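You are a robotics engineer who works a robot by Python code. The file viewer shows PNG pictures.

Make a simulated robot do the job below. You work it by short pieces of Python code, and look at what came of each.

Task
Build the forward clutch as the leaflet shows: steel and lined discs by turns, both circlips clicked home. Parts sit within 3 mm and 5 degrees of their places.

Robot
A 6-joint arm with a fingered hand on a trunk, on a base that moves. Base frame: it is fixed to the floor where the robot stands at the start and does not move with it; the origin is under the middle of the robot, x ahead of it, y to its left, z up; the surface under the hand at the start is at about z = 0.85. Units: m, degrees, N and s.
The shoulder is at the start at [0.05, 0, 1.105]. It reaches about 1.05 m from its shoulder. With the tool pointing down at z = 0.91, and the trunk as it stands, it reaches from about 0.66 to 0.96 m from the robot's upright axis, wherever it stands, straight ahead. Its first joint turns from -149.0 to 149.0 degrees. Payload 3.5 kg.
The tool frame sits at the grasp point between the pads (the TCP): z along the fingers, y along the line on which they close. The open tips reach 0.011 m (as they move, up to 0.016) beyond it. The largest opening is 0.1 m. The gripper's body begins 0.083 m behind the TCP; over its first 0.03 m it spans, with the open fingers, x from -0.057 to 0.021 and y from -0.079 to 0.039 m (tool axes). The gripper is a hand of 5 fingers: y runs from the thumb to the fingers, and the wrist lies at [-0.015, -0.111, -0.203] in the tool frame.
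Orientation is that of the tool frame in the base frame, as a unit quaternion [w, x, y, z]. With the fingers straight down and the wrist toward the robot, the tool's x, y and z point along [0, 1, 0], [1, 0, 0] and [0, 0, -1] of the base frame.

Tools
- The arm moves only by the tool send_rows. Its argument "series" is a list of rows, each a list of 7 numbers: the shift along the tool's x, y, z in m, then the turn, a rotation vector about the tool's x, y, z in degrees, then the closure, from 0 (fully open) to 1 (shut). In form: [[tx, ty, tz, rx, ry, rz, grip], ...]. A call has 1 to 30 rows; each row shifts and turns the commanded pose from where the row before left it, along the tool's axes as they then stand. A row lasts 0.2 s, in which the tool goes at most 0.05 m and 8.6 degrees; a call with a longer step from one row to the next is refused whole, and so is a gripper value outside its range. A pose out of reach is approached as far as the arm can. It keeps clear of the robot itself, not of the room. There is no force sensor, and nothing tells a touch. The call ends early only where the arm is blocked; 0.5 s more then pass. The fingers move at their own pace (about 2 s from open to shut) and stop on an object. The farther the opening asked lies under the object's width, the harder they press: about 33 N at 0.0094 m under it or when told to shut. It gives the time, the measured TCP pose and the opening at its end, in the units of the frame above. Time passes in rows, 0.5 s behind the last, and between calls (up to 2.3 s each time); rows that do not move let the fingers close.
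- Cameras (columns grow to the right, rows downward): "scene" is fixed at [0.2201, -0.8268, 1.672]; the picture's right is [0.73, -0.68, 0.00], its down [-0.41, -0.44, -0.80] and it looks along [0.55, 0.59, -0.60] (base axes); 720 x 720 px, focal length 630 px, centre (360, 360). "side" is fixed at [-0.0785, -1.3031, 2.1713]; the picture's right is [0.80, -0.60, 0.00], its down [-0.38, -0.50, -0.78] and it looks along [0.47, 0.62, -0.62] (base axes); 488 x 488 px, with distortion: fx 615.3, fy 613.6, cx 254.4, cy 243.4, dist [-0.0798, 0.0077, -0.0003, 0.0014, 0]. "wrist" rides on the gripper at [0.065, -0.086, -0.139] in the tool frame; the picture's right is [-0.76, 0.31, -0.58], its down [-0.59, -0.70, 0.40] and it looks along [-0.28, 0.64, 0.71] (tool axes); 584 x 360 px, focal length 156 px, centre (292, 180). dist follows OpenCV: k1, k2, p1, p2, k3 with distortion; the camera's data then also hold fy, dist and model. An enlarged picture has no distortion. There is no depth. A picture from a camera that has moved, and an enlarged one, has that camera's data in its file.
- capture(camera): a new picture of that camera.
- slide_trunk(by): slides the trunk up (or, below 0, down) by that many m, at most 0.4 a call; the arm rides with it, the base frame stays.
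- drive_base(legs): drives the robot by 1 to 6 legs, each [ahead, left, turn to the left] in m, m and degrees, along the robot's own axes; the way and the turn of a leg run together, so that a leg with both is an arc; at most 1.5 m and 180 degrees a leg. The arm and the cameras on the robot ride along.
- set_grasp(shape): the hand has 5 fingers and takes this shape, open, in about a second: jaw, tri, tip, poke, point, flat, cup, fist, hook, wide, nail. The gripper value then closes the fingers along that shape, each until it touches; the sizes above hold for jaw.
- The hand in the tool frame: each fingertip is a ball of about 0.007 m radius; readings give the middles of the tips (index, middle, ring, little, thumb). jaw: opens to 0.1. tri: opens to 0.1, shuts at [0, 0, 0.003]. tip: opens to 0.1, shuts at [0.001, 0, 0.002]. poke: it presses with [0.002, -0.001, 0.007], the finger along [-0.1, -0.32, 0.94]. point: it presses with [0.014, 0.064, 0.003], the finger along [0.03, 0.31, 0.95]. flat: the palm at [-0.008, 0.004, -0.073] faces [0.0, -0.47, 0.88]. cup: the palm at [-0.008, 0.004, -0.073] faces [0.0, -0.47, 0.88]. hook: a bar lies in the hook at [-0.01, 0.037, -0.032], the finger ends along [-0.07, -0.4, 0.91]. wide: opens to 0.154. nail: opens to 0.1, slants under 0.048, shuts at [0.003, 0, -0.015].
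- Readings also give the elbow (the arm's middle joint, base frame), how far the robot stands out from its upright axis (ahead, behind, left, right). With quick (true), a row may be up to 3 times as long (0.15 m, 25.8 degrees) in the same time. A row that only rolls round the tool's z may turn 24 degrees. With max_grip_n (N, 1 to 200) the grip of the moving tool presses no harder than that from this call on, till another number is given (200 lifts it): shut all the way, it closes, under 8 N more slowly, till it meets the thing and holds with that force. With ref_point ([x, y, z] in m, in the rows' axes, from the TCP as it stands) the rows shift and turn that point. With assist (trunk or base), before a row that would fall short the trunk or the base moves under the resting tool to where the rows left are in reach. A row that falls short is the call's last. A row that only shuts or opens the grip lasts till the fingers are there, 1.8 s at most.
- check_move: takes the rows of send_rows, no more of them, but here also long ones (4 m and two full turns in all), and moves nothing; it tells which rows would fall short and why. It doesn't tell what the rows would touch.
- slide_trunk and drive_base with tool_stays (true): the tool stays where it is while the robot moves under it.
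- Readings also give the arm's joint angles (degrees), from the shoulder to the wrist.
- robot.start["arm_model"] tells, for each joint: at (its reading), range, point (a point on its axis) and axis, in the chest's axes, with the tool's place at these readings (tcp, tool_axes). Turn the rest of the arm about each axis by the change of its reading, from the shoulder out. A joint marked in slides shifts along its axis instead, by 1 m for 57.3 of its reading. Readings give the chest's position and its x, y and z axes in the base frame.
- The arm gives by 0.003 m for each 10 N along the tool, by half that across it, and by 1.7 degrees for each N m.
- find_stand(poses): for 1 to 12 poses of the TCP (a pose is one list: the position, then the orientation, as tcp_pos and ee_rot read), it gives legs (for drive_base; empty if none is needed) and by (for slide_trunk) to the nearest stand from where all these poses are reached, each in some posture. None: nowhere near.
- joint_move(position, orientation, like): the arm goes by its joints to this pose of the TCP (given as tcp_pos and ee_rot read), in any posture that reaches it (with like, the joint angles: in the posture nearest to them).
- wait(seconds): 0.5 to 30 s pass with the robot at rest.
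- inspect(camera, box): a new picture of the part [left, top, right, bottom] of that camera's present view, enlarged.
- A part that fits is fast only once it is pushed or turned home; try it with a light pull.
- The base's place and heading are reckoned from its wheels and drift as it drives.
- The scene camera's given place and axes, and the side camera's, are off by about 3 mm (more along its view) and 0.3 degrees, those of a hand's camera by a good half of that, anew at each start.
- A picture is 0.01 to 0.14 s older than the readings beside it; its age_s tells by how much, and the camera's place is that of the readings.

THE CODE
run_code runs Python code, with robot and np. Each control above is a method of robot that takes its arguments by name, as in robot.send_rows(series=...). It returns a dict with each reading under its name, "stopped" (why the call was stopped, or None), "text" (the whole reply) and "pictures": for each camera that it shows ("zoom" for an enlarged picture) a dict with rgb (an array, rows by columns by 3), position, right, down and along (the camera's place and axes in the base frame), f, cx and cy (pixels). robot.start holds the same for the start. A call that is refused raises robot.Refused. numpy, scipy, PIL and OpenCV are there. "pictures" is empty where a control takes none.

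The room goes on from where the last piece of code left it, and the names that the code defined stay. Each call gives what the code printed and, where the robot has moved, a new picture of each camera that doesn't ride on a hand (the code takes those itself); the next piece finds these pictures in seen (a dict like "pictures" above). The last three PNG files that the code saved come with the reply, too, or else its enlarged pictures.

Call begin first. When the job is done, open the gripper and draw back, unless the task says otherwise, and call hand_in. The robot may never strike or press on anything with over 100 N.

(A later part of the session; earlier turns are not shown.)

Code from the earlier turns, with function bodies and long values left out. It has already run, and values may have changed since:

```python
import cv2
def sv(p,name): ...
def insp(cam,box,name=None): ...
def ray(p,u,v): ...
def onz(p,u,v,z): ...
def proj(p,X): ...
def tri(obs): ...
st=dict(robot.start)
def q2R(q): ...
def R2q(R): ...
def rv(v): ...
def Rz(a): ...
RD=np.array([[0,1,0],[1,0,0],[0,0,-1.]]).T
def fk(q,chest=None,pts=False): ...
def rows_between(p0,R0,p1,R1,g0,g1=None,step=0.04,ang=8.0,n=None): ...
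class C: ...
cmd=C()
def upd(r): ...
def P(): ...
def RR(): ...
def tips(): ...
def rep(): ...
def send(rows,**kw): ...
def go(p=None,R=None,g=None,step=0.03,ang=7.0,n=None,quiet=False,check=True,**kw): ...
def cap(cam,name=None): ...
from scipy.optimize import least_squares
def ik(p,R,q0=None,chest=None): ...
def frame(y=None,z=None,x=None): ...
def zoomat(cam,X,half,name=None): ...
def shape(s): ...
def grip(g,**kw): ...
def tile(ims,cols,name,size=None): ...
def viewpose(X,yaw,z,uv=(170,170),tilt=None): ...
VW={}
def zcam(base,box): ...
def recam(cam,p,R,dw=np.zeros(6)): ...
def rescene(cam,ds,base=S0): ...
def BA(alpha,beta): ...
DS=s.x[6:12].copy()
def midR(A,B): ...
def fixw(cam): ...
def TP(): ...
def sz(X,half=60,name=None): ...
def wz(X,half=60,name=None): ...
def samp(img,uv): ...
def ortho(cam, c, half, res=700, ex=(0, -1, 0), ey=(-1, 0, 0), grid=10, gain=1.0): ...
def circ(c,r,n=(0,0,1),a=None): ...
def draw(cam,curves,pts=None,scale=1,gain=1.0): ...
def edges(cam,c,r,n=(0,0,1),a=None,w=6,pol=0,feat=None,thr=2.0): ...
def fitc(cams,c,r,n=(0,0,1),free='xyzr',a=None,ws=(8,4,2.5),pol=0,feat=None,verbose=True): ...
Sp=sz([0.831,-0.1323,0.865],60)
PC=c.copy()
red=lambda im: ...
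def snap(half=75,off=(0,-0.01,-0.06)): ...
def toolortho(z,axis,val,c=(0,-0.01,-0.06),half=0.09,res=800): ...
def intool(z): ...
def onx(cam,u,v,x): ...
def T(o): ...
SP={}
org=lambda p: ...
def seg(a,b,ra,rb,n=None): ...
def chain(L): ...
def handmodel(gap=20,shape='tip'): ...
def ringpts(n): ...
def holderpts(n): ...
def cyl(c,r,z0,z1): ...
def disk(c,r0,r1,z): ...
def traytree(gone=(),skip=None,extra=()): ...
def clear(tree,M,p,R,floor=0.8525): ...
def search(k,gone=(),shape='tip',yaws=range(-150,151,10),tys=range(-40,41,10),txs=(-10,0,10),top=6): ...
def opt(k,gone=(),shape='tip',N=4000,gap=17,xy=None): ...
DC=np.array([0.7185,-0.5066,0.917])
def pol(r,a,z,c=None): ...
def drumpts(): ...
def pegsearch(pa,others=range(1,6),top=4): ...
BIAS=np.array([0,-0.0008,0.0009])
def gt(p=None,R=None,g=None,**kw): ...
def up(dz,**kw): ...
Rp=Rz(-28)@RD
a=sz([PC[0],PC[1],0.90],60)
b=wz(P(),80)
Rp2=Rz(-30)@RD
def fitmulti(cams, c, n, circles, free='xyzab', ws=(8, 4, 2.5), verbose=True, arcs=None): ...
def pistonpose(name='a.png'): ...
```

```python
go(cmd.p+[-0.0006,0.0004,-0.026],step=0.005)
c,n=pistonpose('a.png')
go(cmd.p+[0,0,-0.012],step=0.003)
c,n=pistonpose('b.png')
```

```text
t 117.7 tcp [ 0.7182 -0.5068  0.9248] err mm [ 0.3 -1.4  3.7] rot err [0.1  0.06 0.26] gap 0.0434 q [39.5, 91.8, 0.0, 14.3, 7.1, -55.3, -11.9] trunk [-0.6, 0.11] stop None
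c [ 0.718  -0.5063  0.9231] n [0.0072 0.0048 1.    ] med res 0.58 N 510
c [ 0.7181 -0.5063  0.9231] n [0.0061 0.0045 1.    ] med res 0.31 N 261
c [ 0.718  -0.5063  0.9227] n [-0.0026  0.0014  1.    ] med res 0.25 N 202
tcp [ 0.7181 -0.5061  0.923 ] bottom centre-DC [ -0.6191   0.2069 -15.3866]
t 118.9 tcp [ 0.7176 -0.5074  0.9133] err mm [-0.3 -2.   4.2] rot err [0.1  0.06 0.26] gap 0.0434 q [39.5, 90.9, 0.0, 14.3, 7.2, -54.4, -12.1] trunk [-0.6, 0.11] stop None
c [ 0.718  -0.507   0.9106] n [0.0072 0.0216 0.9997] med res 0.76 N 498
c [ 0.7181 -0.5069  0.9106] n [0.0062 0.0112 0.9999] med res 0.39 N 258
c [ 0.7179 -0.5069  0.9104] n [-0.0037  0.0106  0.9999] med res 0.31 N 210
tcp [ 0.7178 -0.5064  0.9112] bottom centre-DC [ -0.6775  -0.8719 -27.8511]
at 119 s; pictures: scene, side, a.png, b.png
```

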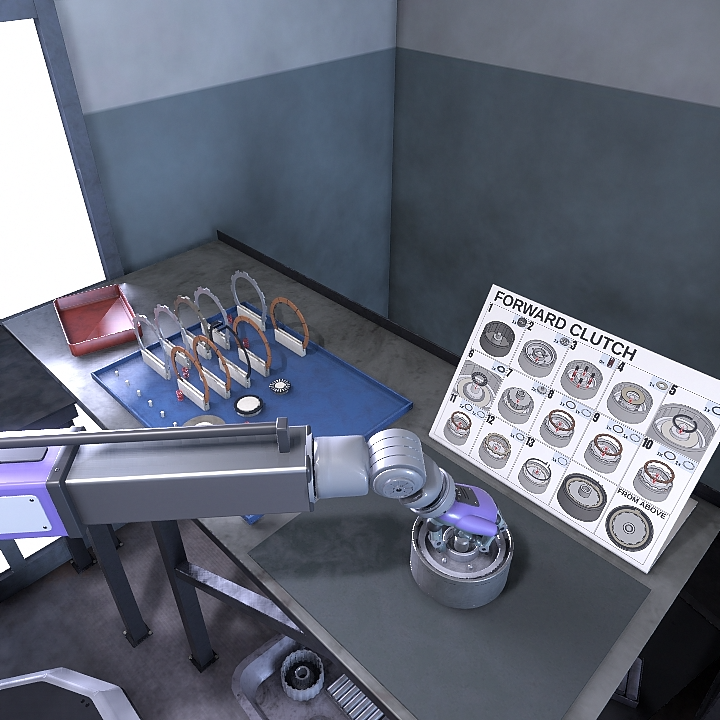

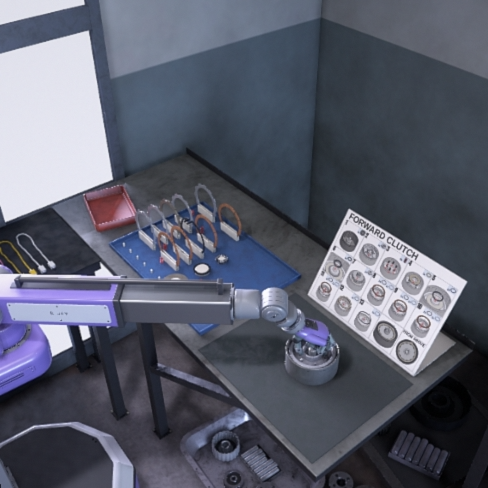

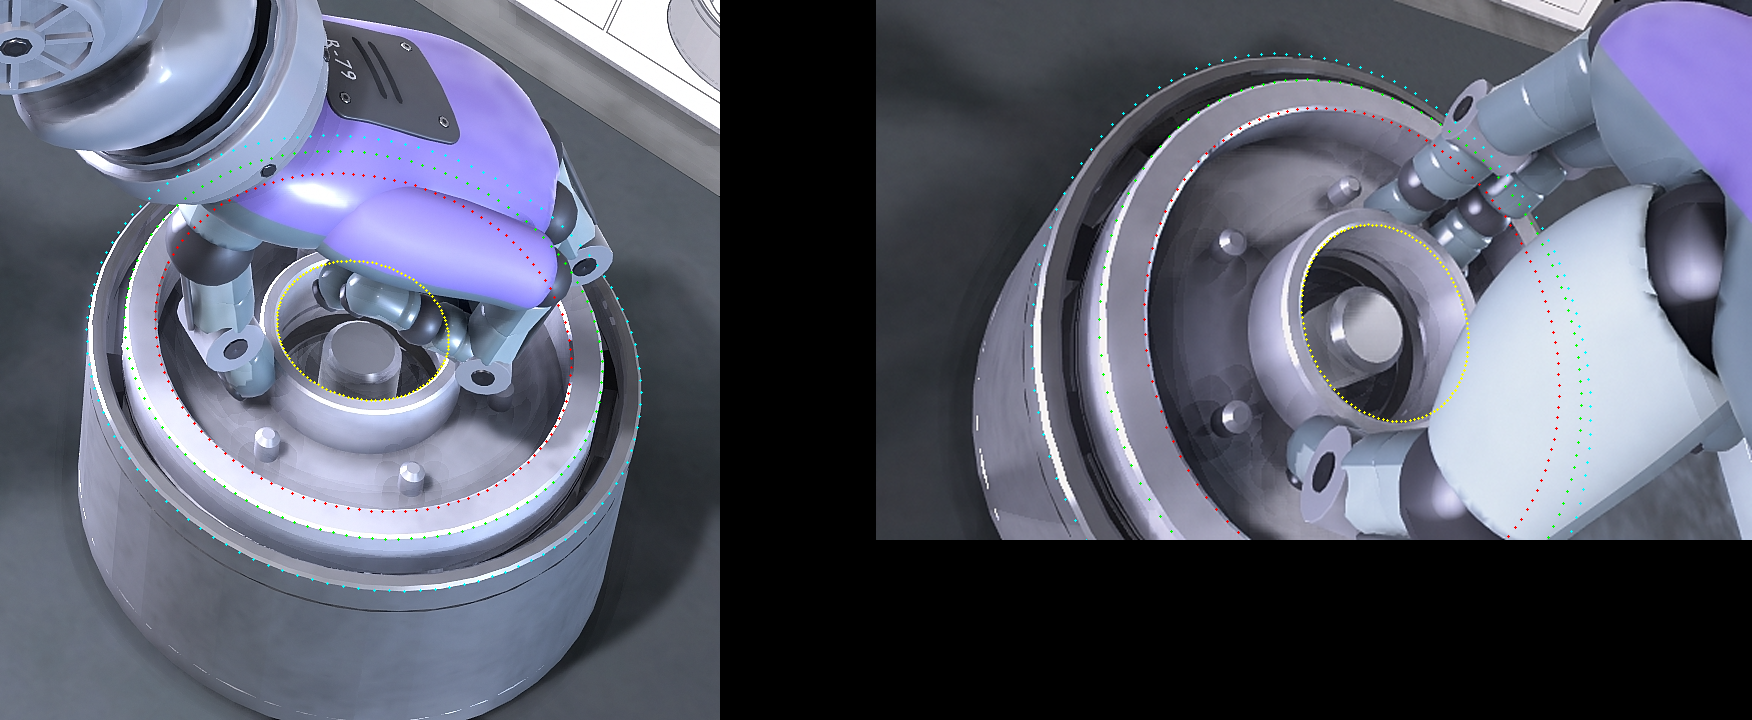

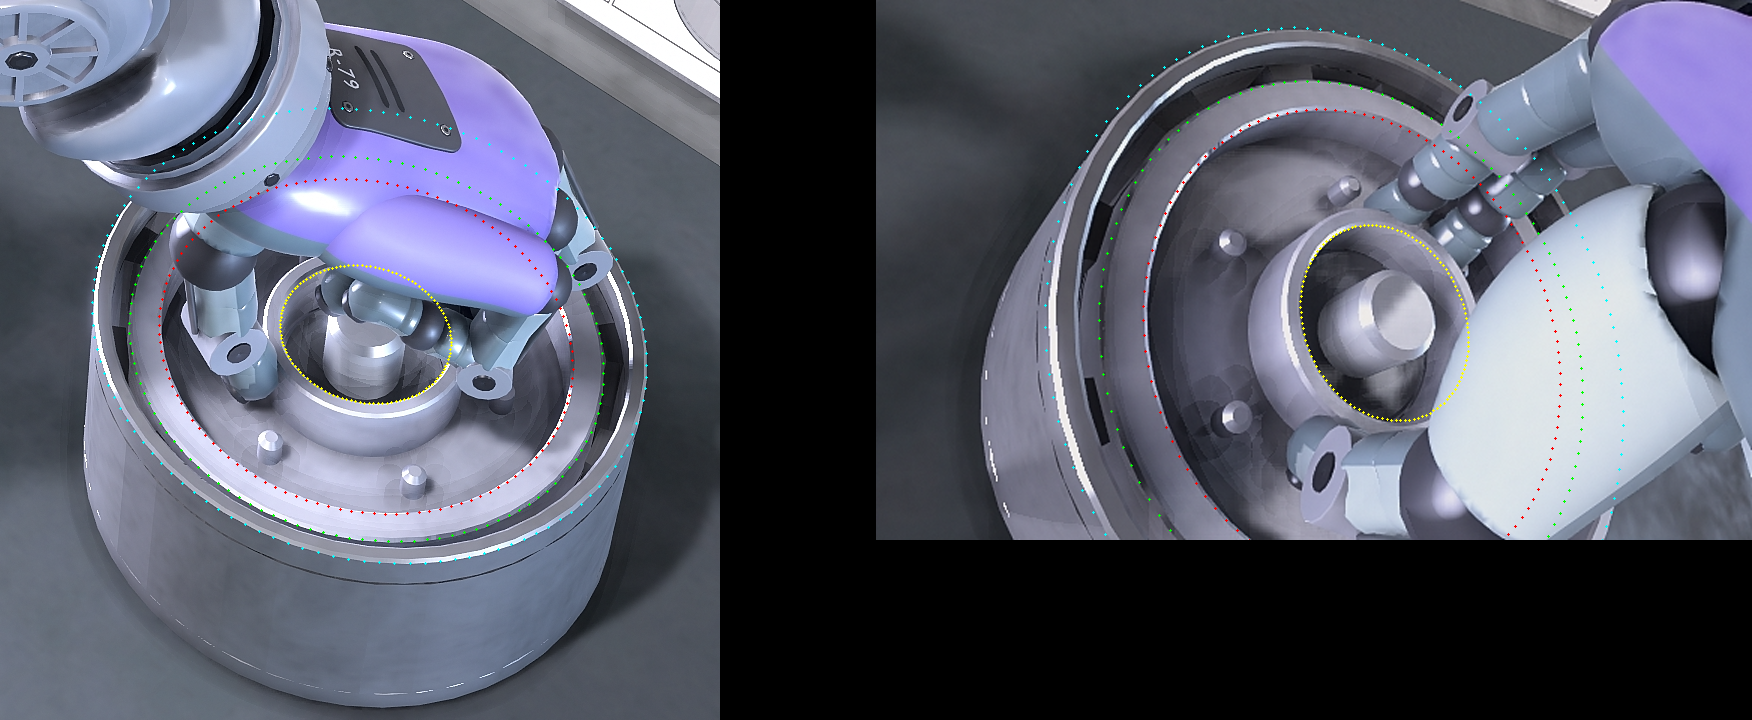

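```python
go(cmd.p+[0.0003,0.0003,-0.02],step=0.003)
c,n=pistonpose('a.png')
go(cmd.p+[0,0,-0.009],step=0.002)
c,n=pistonpose('a.png')
go(cmd.p+[0,0,-0.004],step=0.001)
c,n=pistonpose('b.png')
```

```text
t 120.5 tcp [ 0.719  -0.5062  0.8924] err mm [ 0.8 -1.1  3.3] rot err [0.1  0.06 0.26] gap 0.0434 q [39.5, 89.3, 0.0, 14.3, 7.3, -52.8, -12.3] trunk [-0.6, 0.11] stop None
c [ 0.7182 -0.507   0.8906] n [0.0024 0.0104 0.9999] med res 0.85 N 429
c [ 0.7183 -0.507   0.8906] n [-0.0008  0.0151  0.9999] med res 0.62 N 221
c [ 0.7186 -0.5074  0.889 ] n [-0.0178  0.0104  0.9998] med res 0.5 N 187
tcp [ 0.7186 -0.5057  0.8907] bottom centre-DC [ -0.3369  -0.5751 -47.9041]
t 121.8 tcp [ 0.7185 -0.507   0.884 ] err mm [ 0.3 -1.9  3.9] rot err [0.1  0.06 0.26] gap 0.0433 q [39.4, 88.6, 0.0, 14.3, 7.4, -52.1, -12.4] trunk [-0.6, 0.11] stop None
c [ 0.7184 -0.5068  0.8813] n [0.0041 0.0227 0.9997] med res 0.86 N 388
c [ 0.7185 -0.5067  0.8813] n [-0.0013  0.0159  0.9999] med res 0.58 N 193
c [ 0.7183 -0.507   0.8807] n [-0.0068  0.0056  1.    ] med res 0.55 N 165
tcp [ 0.7184 -0.5061  0.8821] bottom centre-DC [ -0.2201  -0.6752 -57.1708]
t 122.8 tcp [ 0.7199 -0.506   0.8815] err mm [ 1.7 -0.9  5.4] rot err [ 0.06 -0.1   0.26] gap 0.0438 q [39.5, 88.4, 0.0, 14.3, 7.4, -51.9, -12.4] trunk [-0.6, 0.11] stop None
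c [ 0.7191 -0.5059  0.8791] n [0.0077 0.0016 1.    ] med res 0.85 N 380
c [ 0.7192 -0.5059  0.8791] n [ 0.0091 -0.0014  1.    ] med res 0.6 N 188
c [ 0.7192 -0.5065  0.8781] n [-0.0078 -0.0039  1.    ] med res 0.54 N 171
tcp [ 0.719  -0.5056  0.8788] bottom centre-DC [  0.4465   0.6424 -59.3915]
at 123 s; pictures: scene, side, a.png, b.png
```

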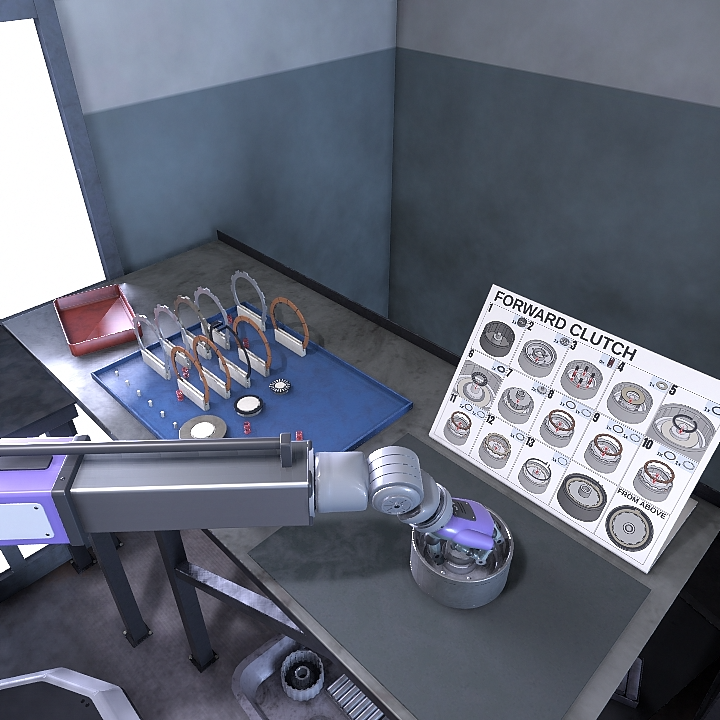

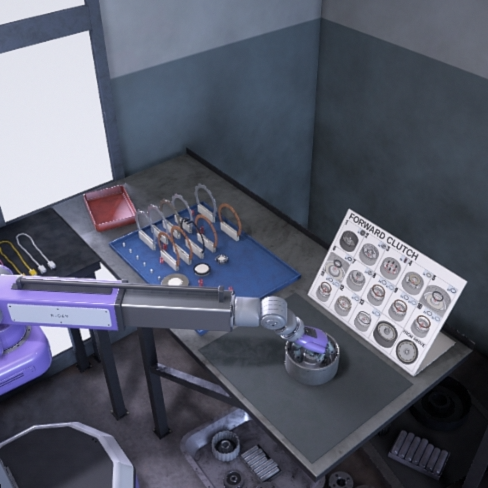

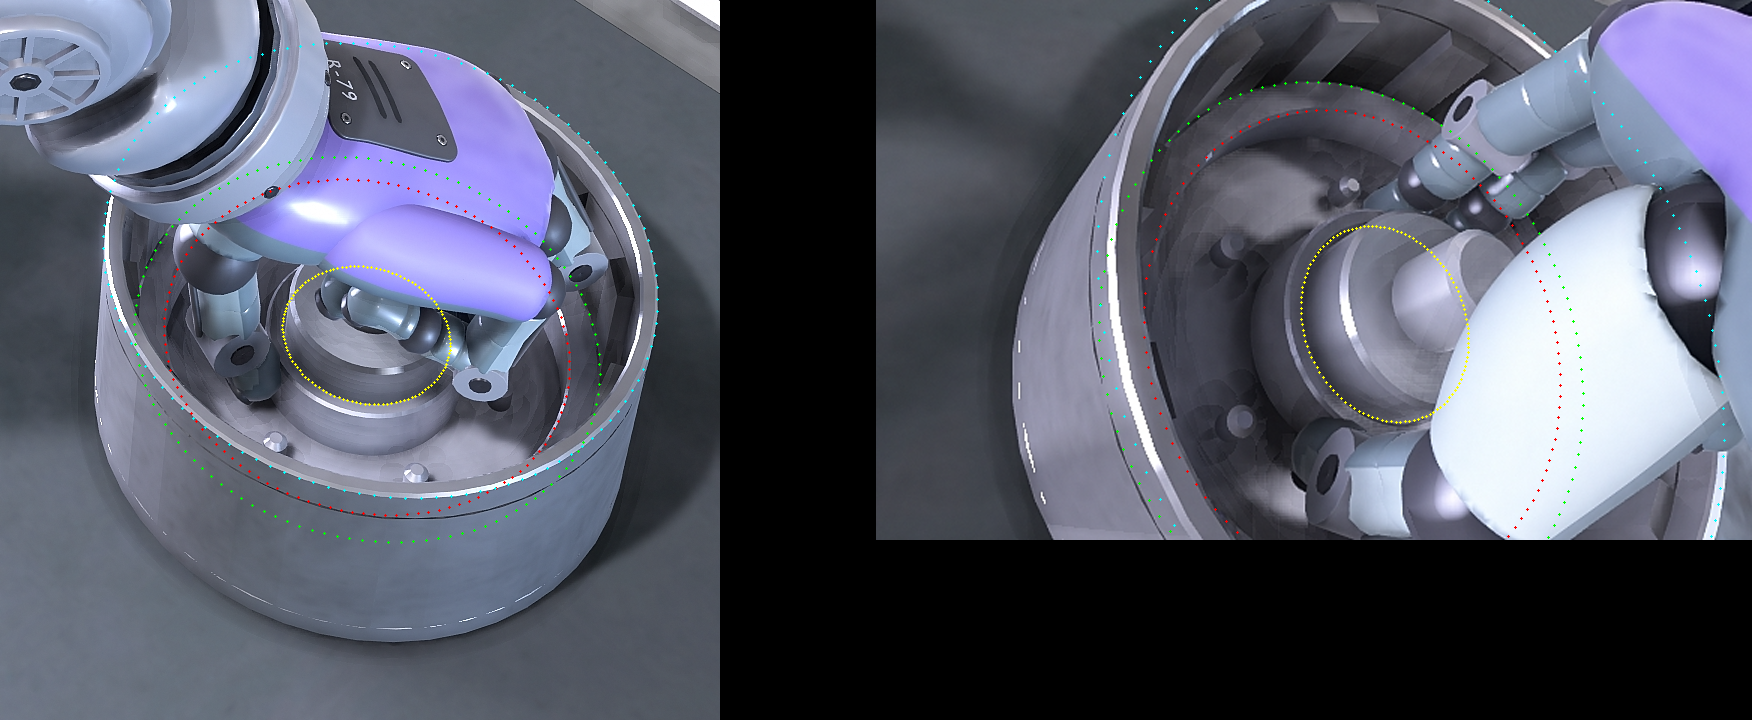

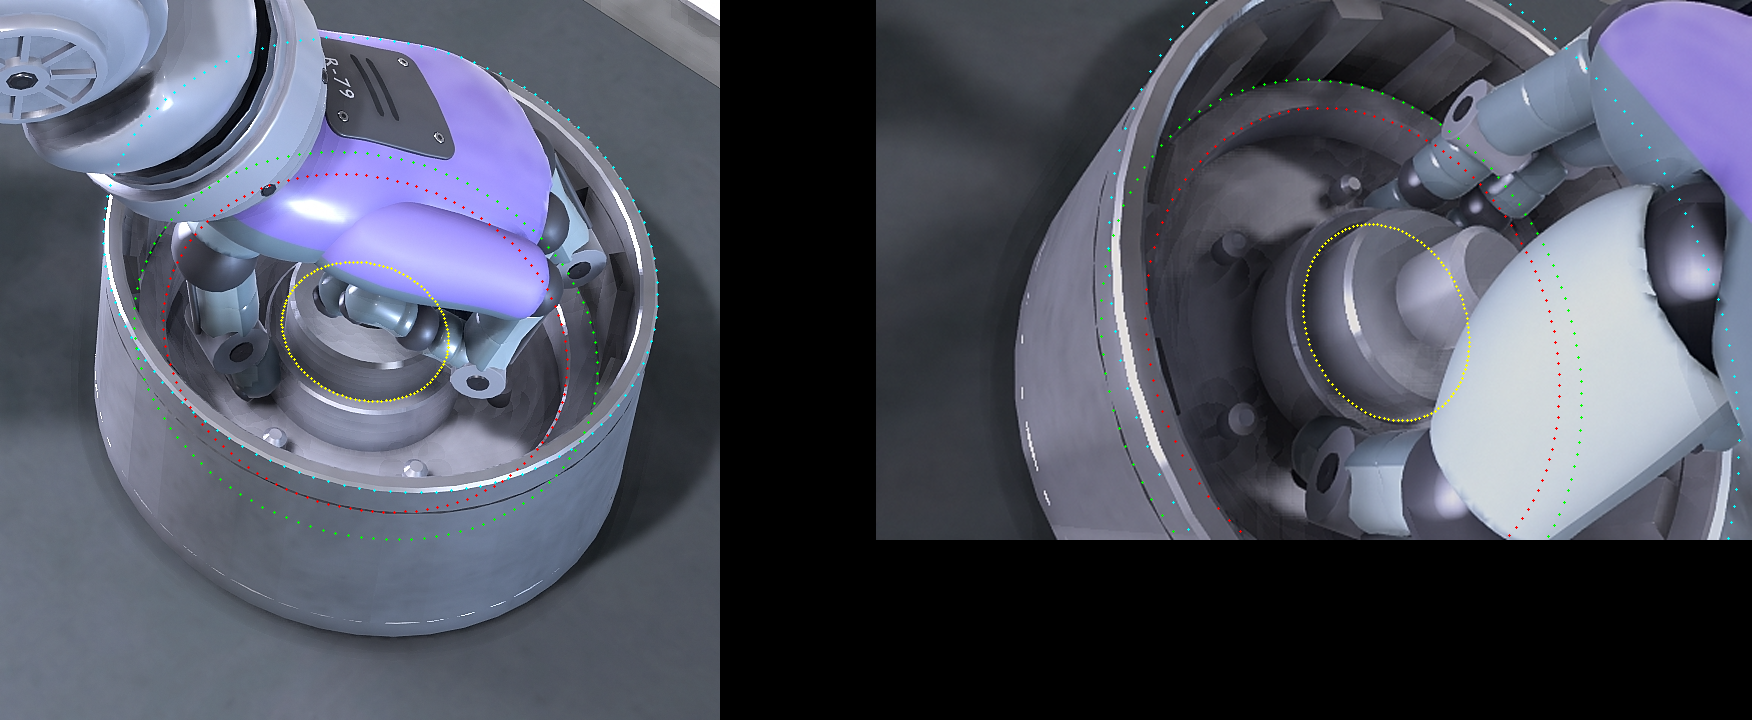

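```python
def dz_():return rescene(insp('scene',[396,486,528,618]),DS)
def diff(a,b,name):
    A=np.array(a['rgb']).mean(2);B=np.array(b['rgb']).mean(2);sv(np.stack([A,B,B],-1),name)
a0=dz_()
go(cmd.p+[0,0,-0.005],step=0.001); a1=dz_()
go(cmd.p+[0,0,0.007],step=0.002); a2=dz_()
def shift(a,b,u,v,h=14):
    A=np.array(a['rgb']).mean(2).astype(np.float32);B=np.array(b['rgb']).mean(2).astype(np.float32)
    r=cv2.matchTemplate(B[v-2*h:v+2*h,u-2*h:u+2*h],A[v-h:v+h,u-h:u+h],cv2.TM_CCOEFF_NORMED);j,i=np.unravel_index(r.argmax(),r.shape)
    sub=lambda a,b,c:0.5*(a-c)/(a-2*b+c)
    try: return round(float(i-h+sub(*r[j,i-1:i+2])),2),round(float(j-h+sub(*r[j-1:j+2,i])),2),round(float(r.max()),2)
    except Exception: return None
for X in(pol(.037,180,.871),pol(.037,240,.871),pol(.073,230,.917)):
    u=proj(a0,X).astype(int);print(u,shift(a0,a1,*u),shift(a0,a2,*u))
diff(a0,a1,'a.png')
```

```text
t 124.2 tcp [ 0.7185 -0.506   0.8815] err mm [ 0.3 -0.9 10.4] rot err [-0.4  -0.23  0.41] gap 0.0436 q [39.5, 88.3, 0.0, 14.3, 7.5, -51.6, -12.6] trunk [-0.6, 0.11] stop None
t 125.5 tcp [ 0.718  -0.5076  0.8808] err mm [-0.2 -2.5  2.7] rot err [ 0.06 -0.1   0.36] gap 0.0434 q [39.5, 88.5, 0.0, 14.3, 7.4, -52.1, -12.5] trunk [-0.6, 0.11] stop None
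[256 469] (-0.03, -0.01, 0.99) (-0.91, -0.55, 0.88)
[394 504] (-0.06, -0.01, 0.99) (-0.95, 0.03, 0.97)
[415 525] (-0.05, -0.0, 1.0) (-0.1, -0.01, 1.0)
at 126 s; pictures: scene, side, a.png
```

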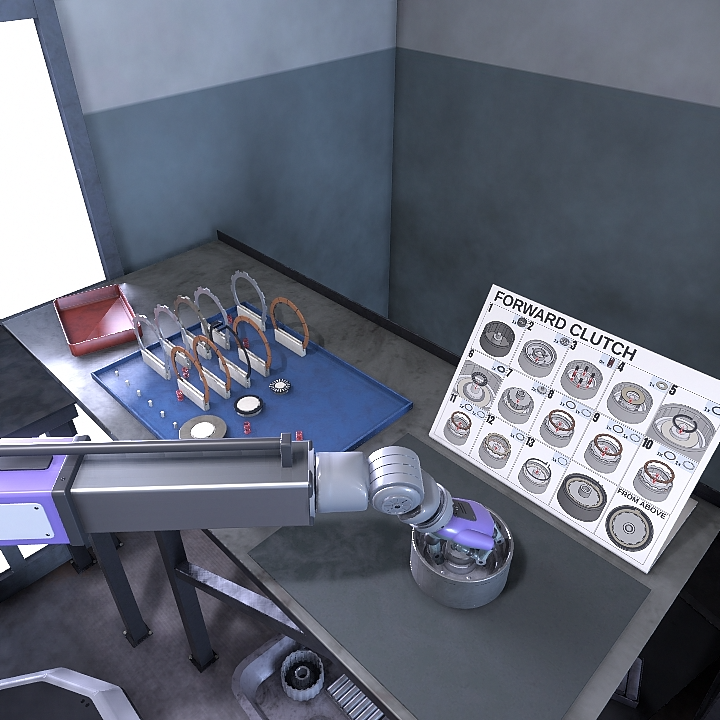

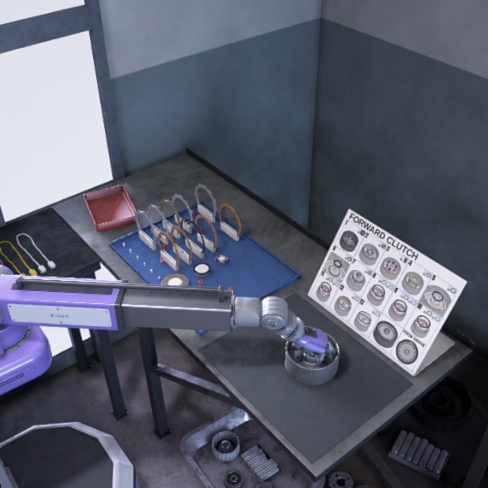

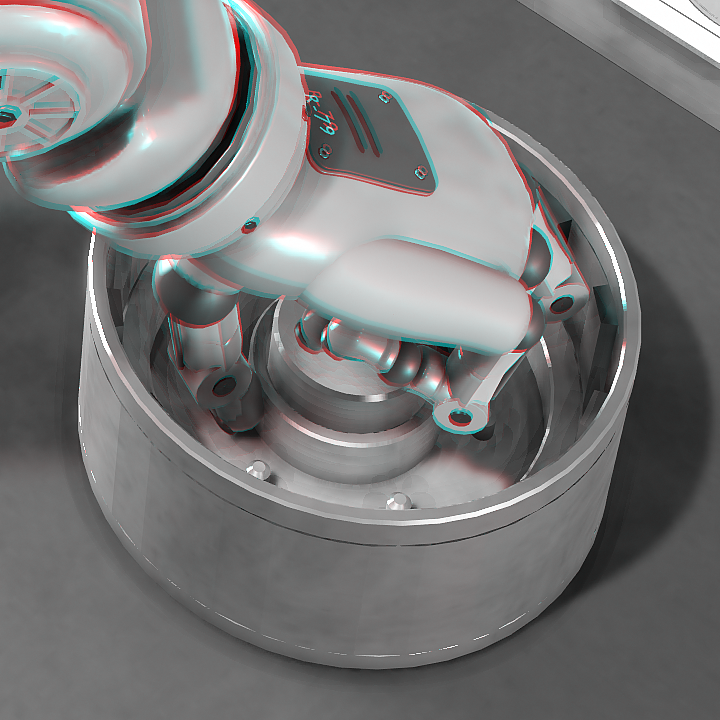

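```python
grip(0.46);grip(0.38);up(0.05,step=0.008,quiet=True);up(0.08,quiet=True)
VW['d2']=[]
for yaw,uv in ((-30,(200,240)),(-80,(200,250))):
    p,R=viewpose(np.array([DC[0],DC[1],0.88]),yaw,1.0,uv); go(p,R); VW['d2'].append(wz([DC[0],DC[1],0.88],85))
go([0.66,-0.30,1.03],Rz(-60)@RD)
Sd=dz_()
cams=[Sd]+VW['d2']
fitc(cams,DC,0.0727,ws=(4,2.5))
fitmulti(cams,[DC[0],DC[1],0.88],[0,0,1],[(0.0545,0,0),(0.027,0.0015,0)],free='xyz',ws=(5,3))
tile([ortho(k,[DC[0],DC[1],0.8715],0.06,600,gain=1.4) for k in cams],3,'a.png')
```

```text
t 131.7 tcp [ 0.7326 -0.5748  1.0022] err mm [ 0.4 -1.1  2.2] rot err [0.   0.   0.36] gap 0.0617 q [42.7, 97.4, 0.0, 17.9, 8.9, -61.5, -14.8] trunk [-0.6, 0.11] stop None
t 133.8 tcp [ 0.686 -0.57   1.003] err mm [ 0.7 -0.9  3. ] rot err [ 0.02 -0.23  0.1 ] gap 0.0617 q [37.7, 97.6, 0.0, 16.3, -25.4, -70.2, 45.1] trunk [-0.6, 0.11] stop None
t 136.9 tcp [ 0.6611 -0.3008  1.0309] err mm [ 1.1 -0.8  0.9] rot err [-0.22 -0.06  0.02] gap 0.0618 q [21.4, 102.6, 0.0, 6.6, -23.2, -73.3, 39.5] trunk [-0.6, 0.11] stop None
c [ 0.7184 -0.5069  0.917 ] r 72.5 n [0. 0. 1.] med res 0.23 N 220
c [ 0.7188 -0.5064  0.8811] n [0. 0. 1.] med res 1.01 N 671
at 137 s; pictures: scene, side, a.png
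```

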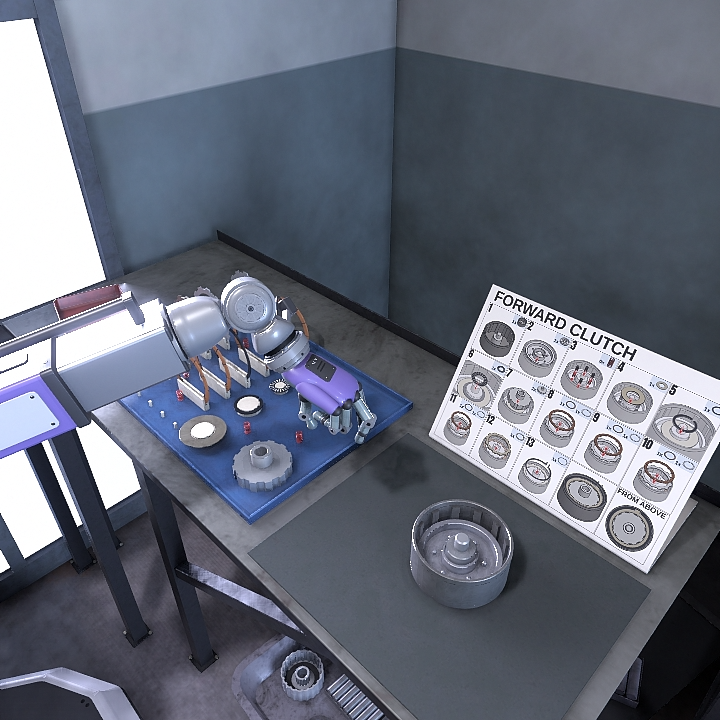

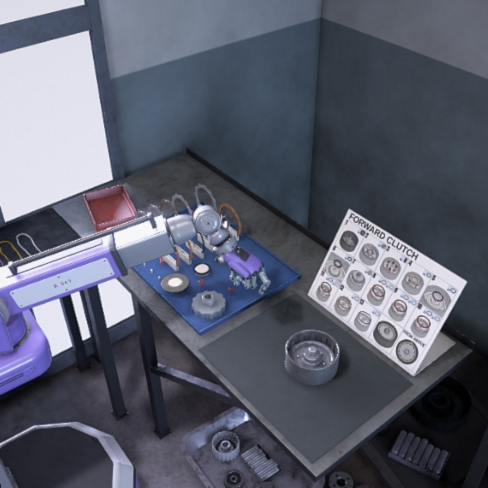

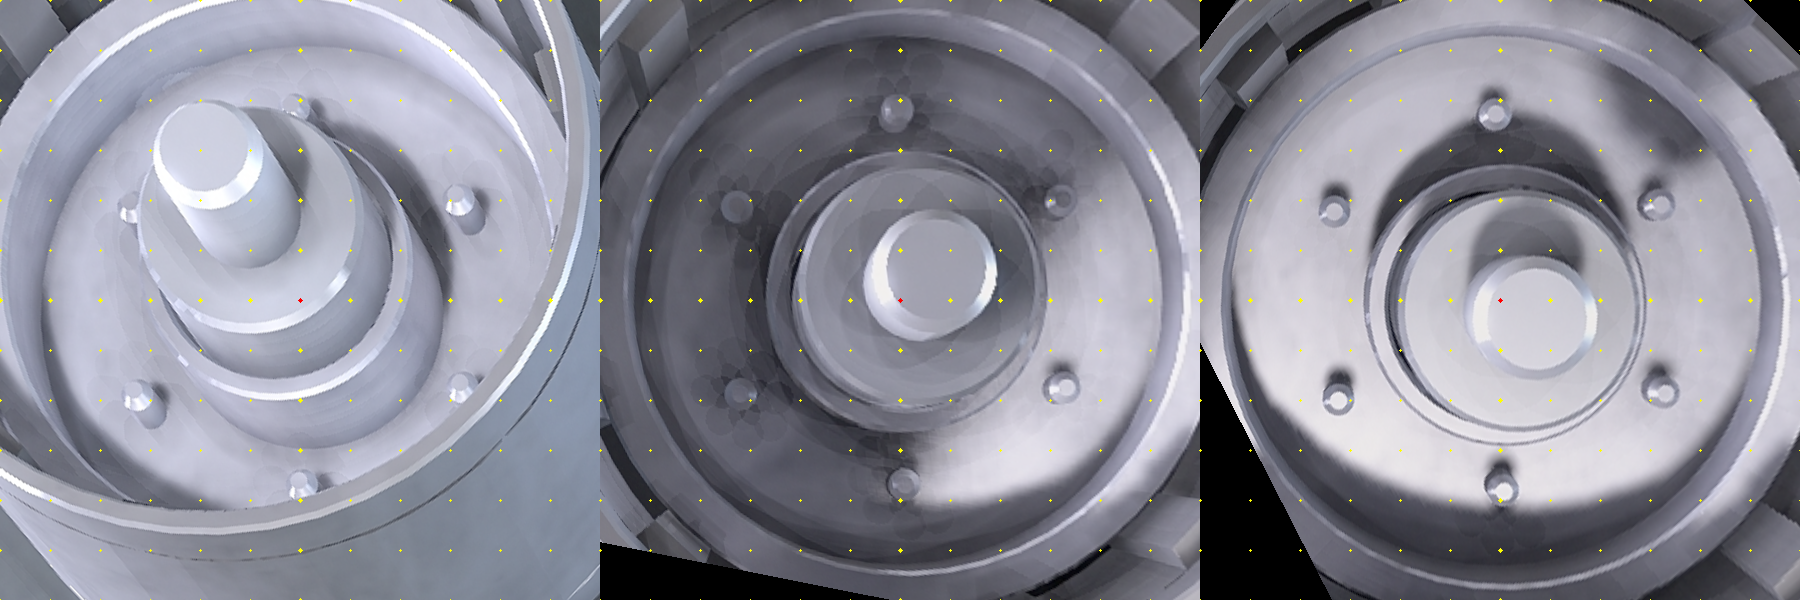

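```python
PEG={k:pol(0.0372,k+1.2,0.8725,[0.7184,-0.5066]) for k in range(0,360,60)}
SP[1]=np.array([0.709,-0.1357,0.8735]);SP[2]=np.array([0.6537,-0.0501,0.8735])
def redmask(im):
    im=np.asarray(im).astype(float);r,g,b=im[...,0],im[...,1],im[...,2]
    return (r>1.55*g)&(r>1.3*b)&(r>45)&(g<1.25*b+4)
SR,SL=0.0058,0.0215
def cylpts(c,n,r=SR,L=SL): return np.vstack([circ(c+n*s*L/2,r,n,np.arange(0,360,15)) for s in(-1,1)])
def fitspring(cams,c0,n0=(0,0,1),free=(0,1,2,3,4),roi=0.02,verbose=True):
    c0=np.array(c0,float);n0=np.array(n0,float);U=[]
    for k in cams:
        m=redmask(k['rgb']);m=cv2.morphologyEx(m.astype(np.uint8),cv2.MORPH_OPEN,np.ones((2,2)),anchor=(0,0));v,u=np.nonzero(m);uv=np.c_[u+1.,v+1.]
        s=k['f']/((c0-k['position'])@k['along']);uv=uv[np.linalg.norm(uv-proj(k,c0),axis=1)<roi*s]
        if len(uv)<15: U.append(None);continue
        U.append((cv2.convexHull(uv.astype(np.float32))[:,0],s))
    def un(x):
        y=np.zeros(5);y[list(free)]=x;n=n0+np.array([y[3],y[4],0])/20;return c0+y[:3]/1000,n/np.linalg.norm(n)
    def f(x):
        c,n=un(x);r=[]
        for k,u in zip(cams,U):
            if u is None: continue
            H=cv2.convexHull(proj(k,cylpts(c,n,SR-0.0004,SL-0.001)).astype(np.float32))
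            dd=np.array([-cv2.pointPolygonTest(H,(float(a),float(b)),True) for a,b in u[0]])/u[1]*1000
            r+=list(np.maximum(dd,0)*6/np.sqrt(len(dd)))
        return np.r_[r,np.array(x)*0.04]
    s=least_squares(f,np.zeros(len(free))+.01,diff_step=None,x_scale=1,jac=lambda x:np.array([(f(x+e*.05)-f(x-e*.05))/.1 for e in np.eye(len(x))]).T);c,n=un(s.x)
    if verbose: print('spring c',c.round(4),'n',n.round(3),'bottom',(c-n*SL/2).round(4),'cost',round(s.cost,2),[None if u is None else len(u[0]) for u in U])
    return c,n
def crop(cam,X,half_m,curves=(),res=560,gain=1.2):
    s=cam['f']/((np.array(X)-cam['position'])@cam['along']);u=proj(cam,X);k=res/(2*half_m*s)
    M=np.array([[k,0,res/2-k*(u[0]-.5)-.5],[0,k,res/2-k*(u[1]-.5)-.5]])
    q=dict(cam);q['rgb']=cv2.warpAffine(np.array(cam['rgb']),M,(res,res),flags=cv2.INTER_CUBIC);q['f']=cam['f']*k;q['cx']=res/2+k*(cam['cx']-u[0]);q['cy']=res/2+k*(cam['cy']-u[1])
    return draw(q,curves,gain=gain)
def look(X,curves=(),half=0.035,name='a.png',wh=49):
    a=sz(X,60);b=wz(X,wh)
    if name: tile([crop(a,X,half,curves),crop(b,X,half,curves)],2,name)
    return a,b
shape('tip');grip(0.78)
def Rt_(yaw,ty=0,tx=0): return Rz(yaw)@RD@rv([tx,0,0])@rv([0,ty,0])
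PINCH=np.array([0.0008,-0.0005,0.003])
def over(X,R): return np.array(X)-R@PINCH
R=Rt_(-25,-10)
gt(over([*SP[1][:2],0.97],R),R);gt(over([*SP[1][:2],0.892],R),R,step=0.015)
a,b=look(SP[1]);c,n=fitspring([a,b],SP[1]-[0,0,SL/2],free=(0,1,2));print(tips()[[0,4]])
tile([crop(k,SP[1],0.035,[cylpts(c,n),tips()]) for k in(a,b)],2,'a.png')
```

```text
t 142.2 tcp [ 0.7086 -0.1371  0.974 ] err mm [-0.7 -1.7  1.8] rot err [-0.03 -0.23 -0.15] gap 0.0272 q [7.2, 97.1, 0.0, 5.4, -20.7, -64.3, 18.2] trunk [-0.6, 0.11] stop None
t 143.7 tcp [ 0.7082 -0.1374  0.8952] err mm [-1.1 -2.   1. ] rot err [-0.11 -0.26  0.27] gap 0.0272 q [7.3, 89.3, 0.0, 5.1, -21.9, -57.0, 20.7] trunk [-0.6, 0.11] stop None
spring c [ 0.7095 -0.1355  0.8636] n [0. 0. 1.] bottom [ 0.7095 -0.1355  0.8529] cost 0.69 [22, 30]
[[ 0.7244 -0.1458  0.8925]
 [ 0.6907 -0.1297  0.8914]]
at 144 s; pictures: scene, side, a.png
```

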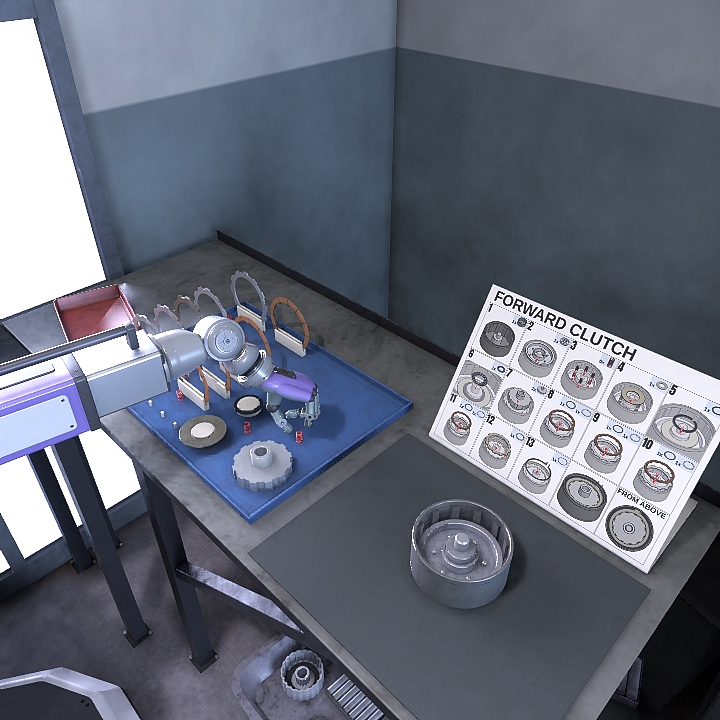

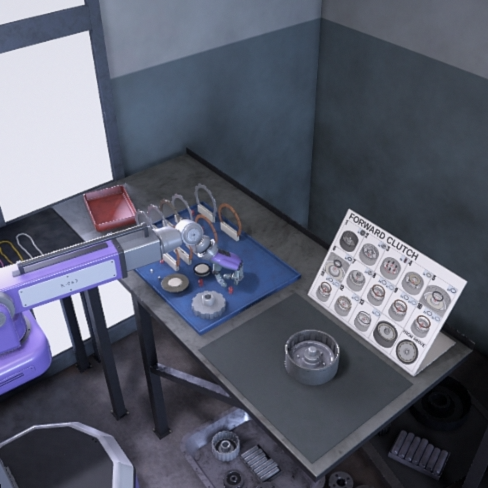

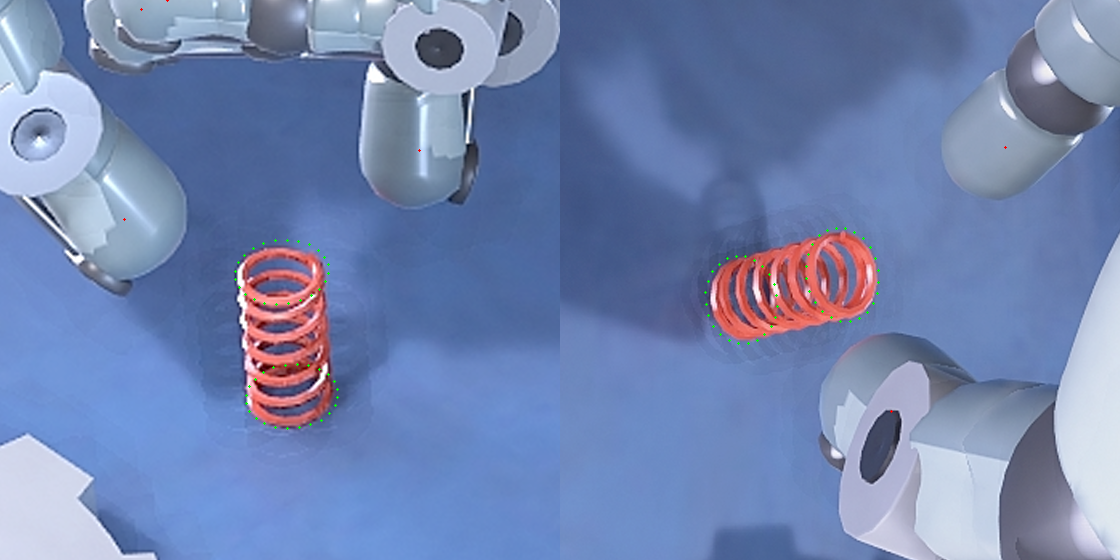

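```python
SR,SL=0.0056,0.021
def ttips():
    p,R=TP();return p+np.array(st['fingertips'])@R.T
gt(over([0.7100,-0.1350,0.8705],R),R,step=0.006);print(ttips()[[0,4]].mean(0))
a0,b0=look(SP[1],[ttips()],name='a.png')
grip(1.0,max_grip_n=6);grip(1.0);rep();print(np.array(st['fingertips'])[[0,4]]*1000)
up(0.03,step=0.008)
def held(name='b.png',guess=None,**kw):
    p,R=TP();c0=p+R@PINCH-[0,0,0.007] if guess is None else guess
    a,b=look(c0,name=None);c,n=fitspring([a,b],c0,**kw)
    print(' in tool: bottom',(R.T@(c-n*SL/2-p)*1000).round(1),'axis',(R.T@n).round(3))
    tile([crop(k,c,0.035,[cylpts(c,n),np.array(list(PEG.values()))]) for k in(a,b)],2,name);return c,n,a,b
c,n,a,b=held()
```

```text
t 145.0 tcp [ 0.7106 -0.1346  0.876 ] err mm [0.3 0.1 3.3] rot err [ 0.05 -0.29  0.26] gap 0.0272 q [7.1, 87.3, 0.0, 5.2, -22.5, -55.1, 21.9] trunk [-0.6, 0.11] stop None
[ 0.7098 -0.135   0.8711]
t 147.5 tcp [ 0.7105 -0.1347  0.8762] err mm [ 0.2 -0.   3.5] rot err [ 0.05 -0.29  0.26] gap 0.0148 q [7.1, 87.3, 0.0, 5.2, -22.5, -55.1, 21.9] trunk [-0.6, 0.11] stop None
[[ 1.  14.9  2.4]
 [ 1.1 -6.1  2.7]]
t 148.8 tcp [ 0.7109 -0.1353  0.906 ] err mm [ 0.6 -0.6  3.3] rot err [ 0.05 -0.29  0.26] gap 0.0134 q [7.1, 90.4, 0.0, 5.2, -21.7, -58.0, 20.5] trunk [-0.6, 0.11] stop None
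spring c [ 0.7142 -0.1382  0.8955] n [ 0.039 -0.043  0.998] bottom [ 0.7137 -0.1377  0.885 ] cost 5.82 [24, 26]
 in tool: bottom [ 2.2  4.  19.3] axis [-0.194  0.056 -0.979]
at 149 s; pictures: scene, side, a.png, b.png
```

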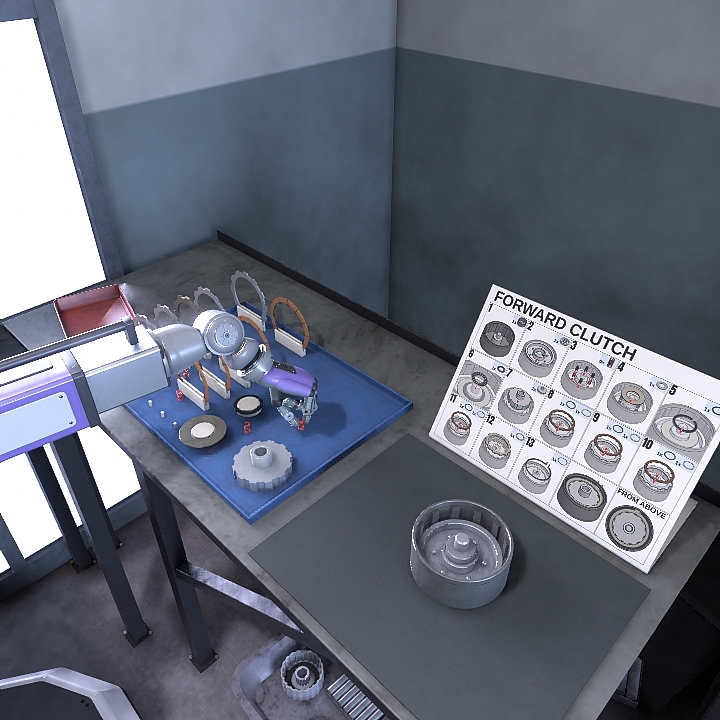

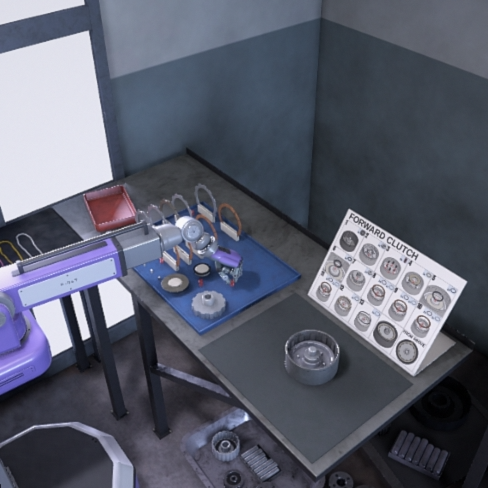

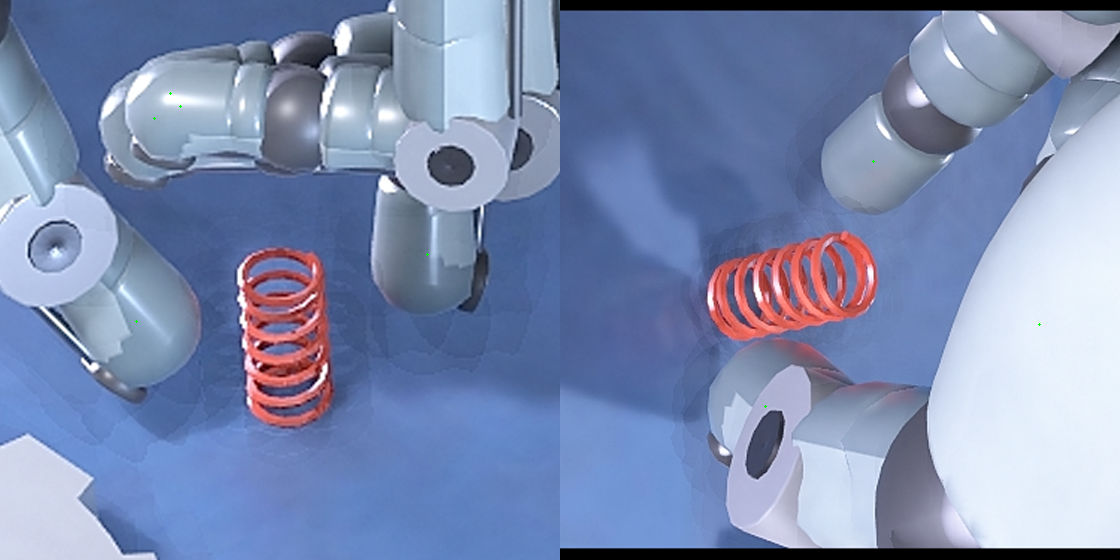

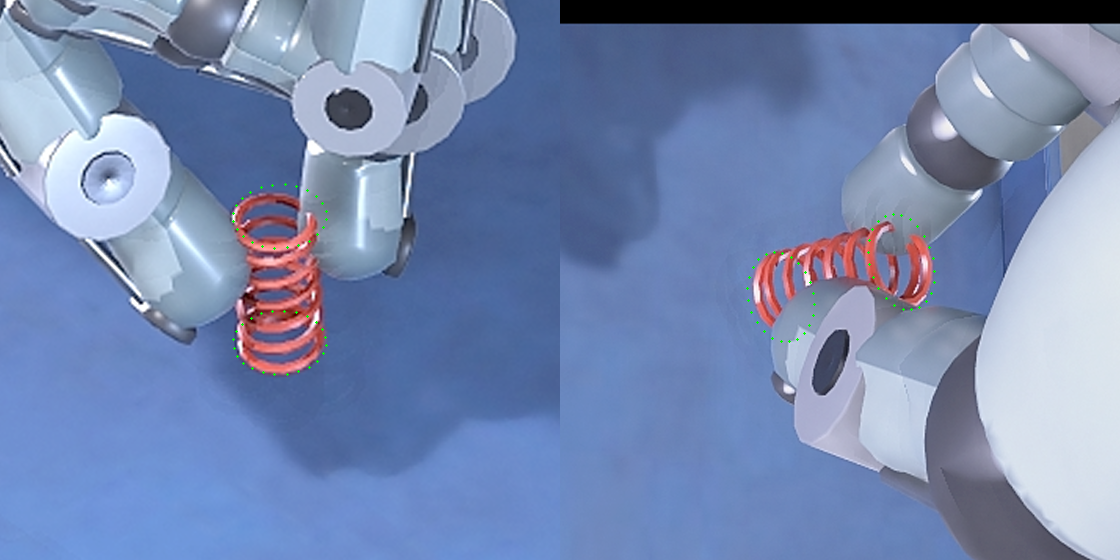

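```python
def redmask(im):
    im=np.asarray(im).astype(float);r,g,b=im[...,0],im[...,1],im[...,2]
    return (r>1.75*g)&(r>1.45*b)&(r>40)&(g<1.35*b+4)
c,n,a,b=held(name='c.png')
p,R=TP();HB=R.T@(c-n*SL/2-p);HN=R.T@n
def hover(k,R,dz,**kw): return gt(PEG[k]+[0,0,dz]-R@HB,R,**kw)
R=Rt_(-25,-10)
up(0.06,quiet=True);hover(60,R,0.08);hover(60,R,0.02,step=0.012);hover(60,R,0.004,step=0.005)
def pegview(k,name='a.png'):
    p,R=TP();c0=p+R@(HB+HN*SL/2);a,b=look(c0-[0,0,.008],name=None);c,n=fitspring([a,b],c0,R@HN)
    print('bottom-peg mm',((c-n*SL/2-PEG[k])*1000).round(1))
    cur=[cylpts(c,n),np.vstack([circ(q,0.0018,a=np.arange(0,360,45)) for q in PEG.values()]),circ(DC,0.0725),circ([DC[0],DC[1],0.8973],0.0215)]
    tile([crop(x,c0-[0,0,.008],0.035,cur,res=700,gain=1.5) for x in(a,b)],2,name);return c,n,a,b
c,n,a,b=pegview(60)
```

```text
spring c [ 0.7141 -0.1381  0.8955] n [ 0.019 -0.037  0.999] bottom [ 0.7139 -0.1377  0.885 ] cost 4.02 [20, 24]
 in tool: bottom [ 2.3  4.1 19.3] axis [-0.198  0.035 -0.98 ]
t 153.1 tcp [ 0.7339 -0.4723  0.9705] err mm [ 0.8 -1.8 -0.5] rot err [ 0.05 -0.29  0.26] gap 0.0122 q [34.6, 95.5, 0.0, 13.7, -2.1, -57.2, -12.7] trunk [-0.6, 0.11] stop None
t 154.6 tcp [ 0.7335 -0.4716  0.9123] err mm [ 0.4 -1.1  1.3] rot err [ 0.05 -0.29  0.26] gap 0.0053 q [34.5, 90.8, 0.0, 13.5, -2.3, -52.6, -12.3] trunk [-0.6, 0.11] stop None
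t 155.8 tcp [ 0.734  -0.4716  0.8974] err mm [ 0.9 -1.1  2.4] rot err [ 0.05 -0.29  0.26] gap 0.0056 q [34.5, 89.7, 0.0, 13.5, -2.4, -51.4, -12.3] trunk [-0.6, 0.11] stop None
spring c [ 0.7361 -0.4733  0.8882] n [0.037 0.011 0.999] bottom [ 0.7357 -0.4734  0.8777] cost 0.5 [20, 18]
bottom-peg mm [-0.6  0.6  5.2]
at 156 s; pictures: scene, side, c.png, a.png
```

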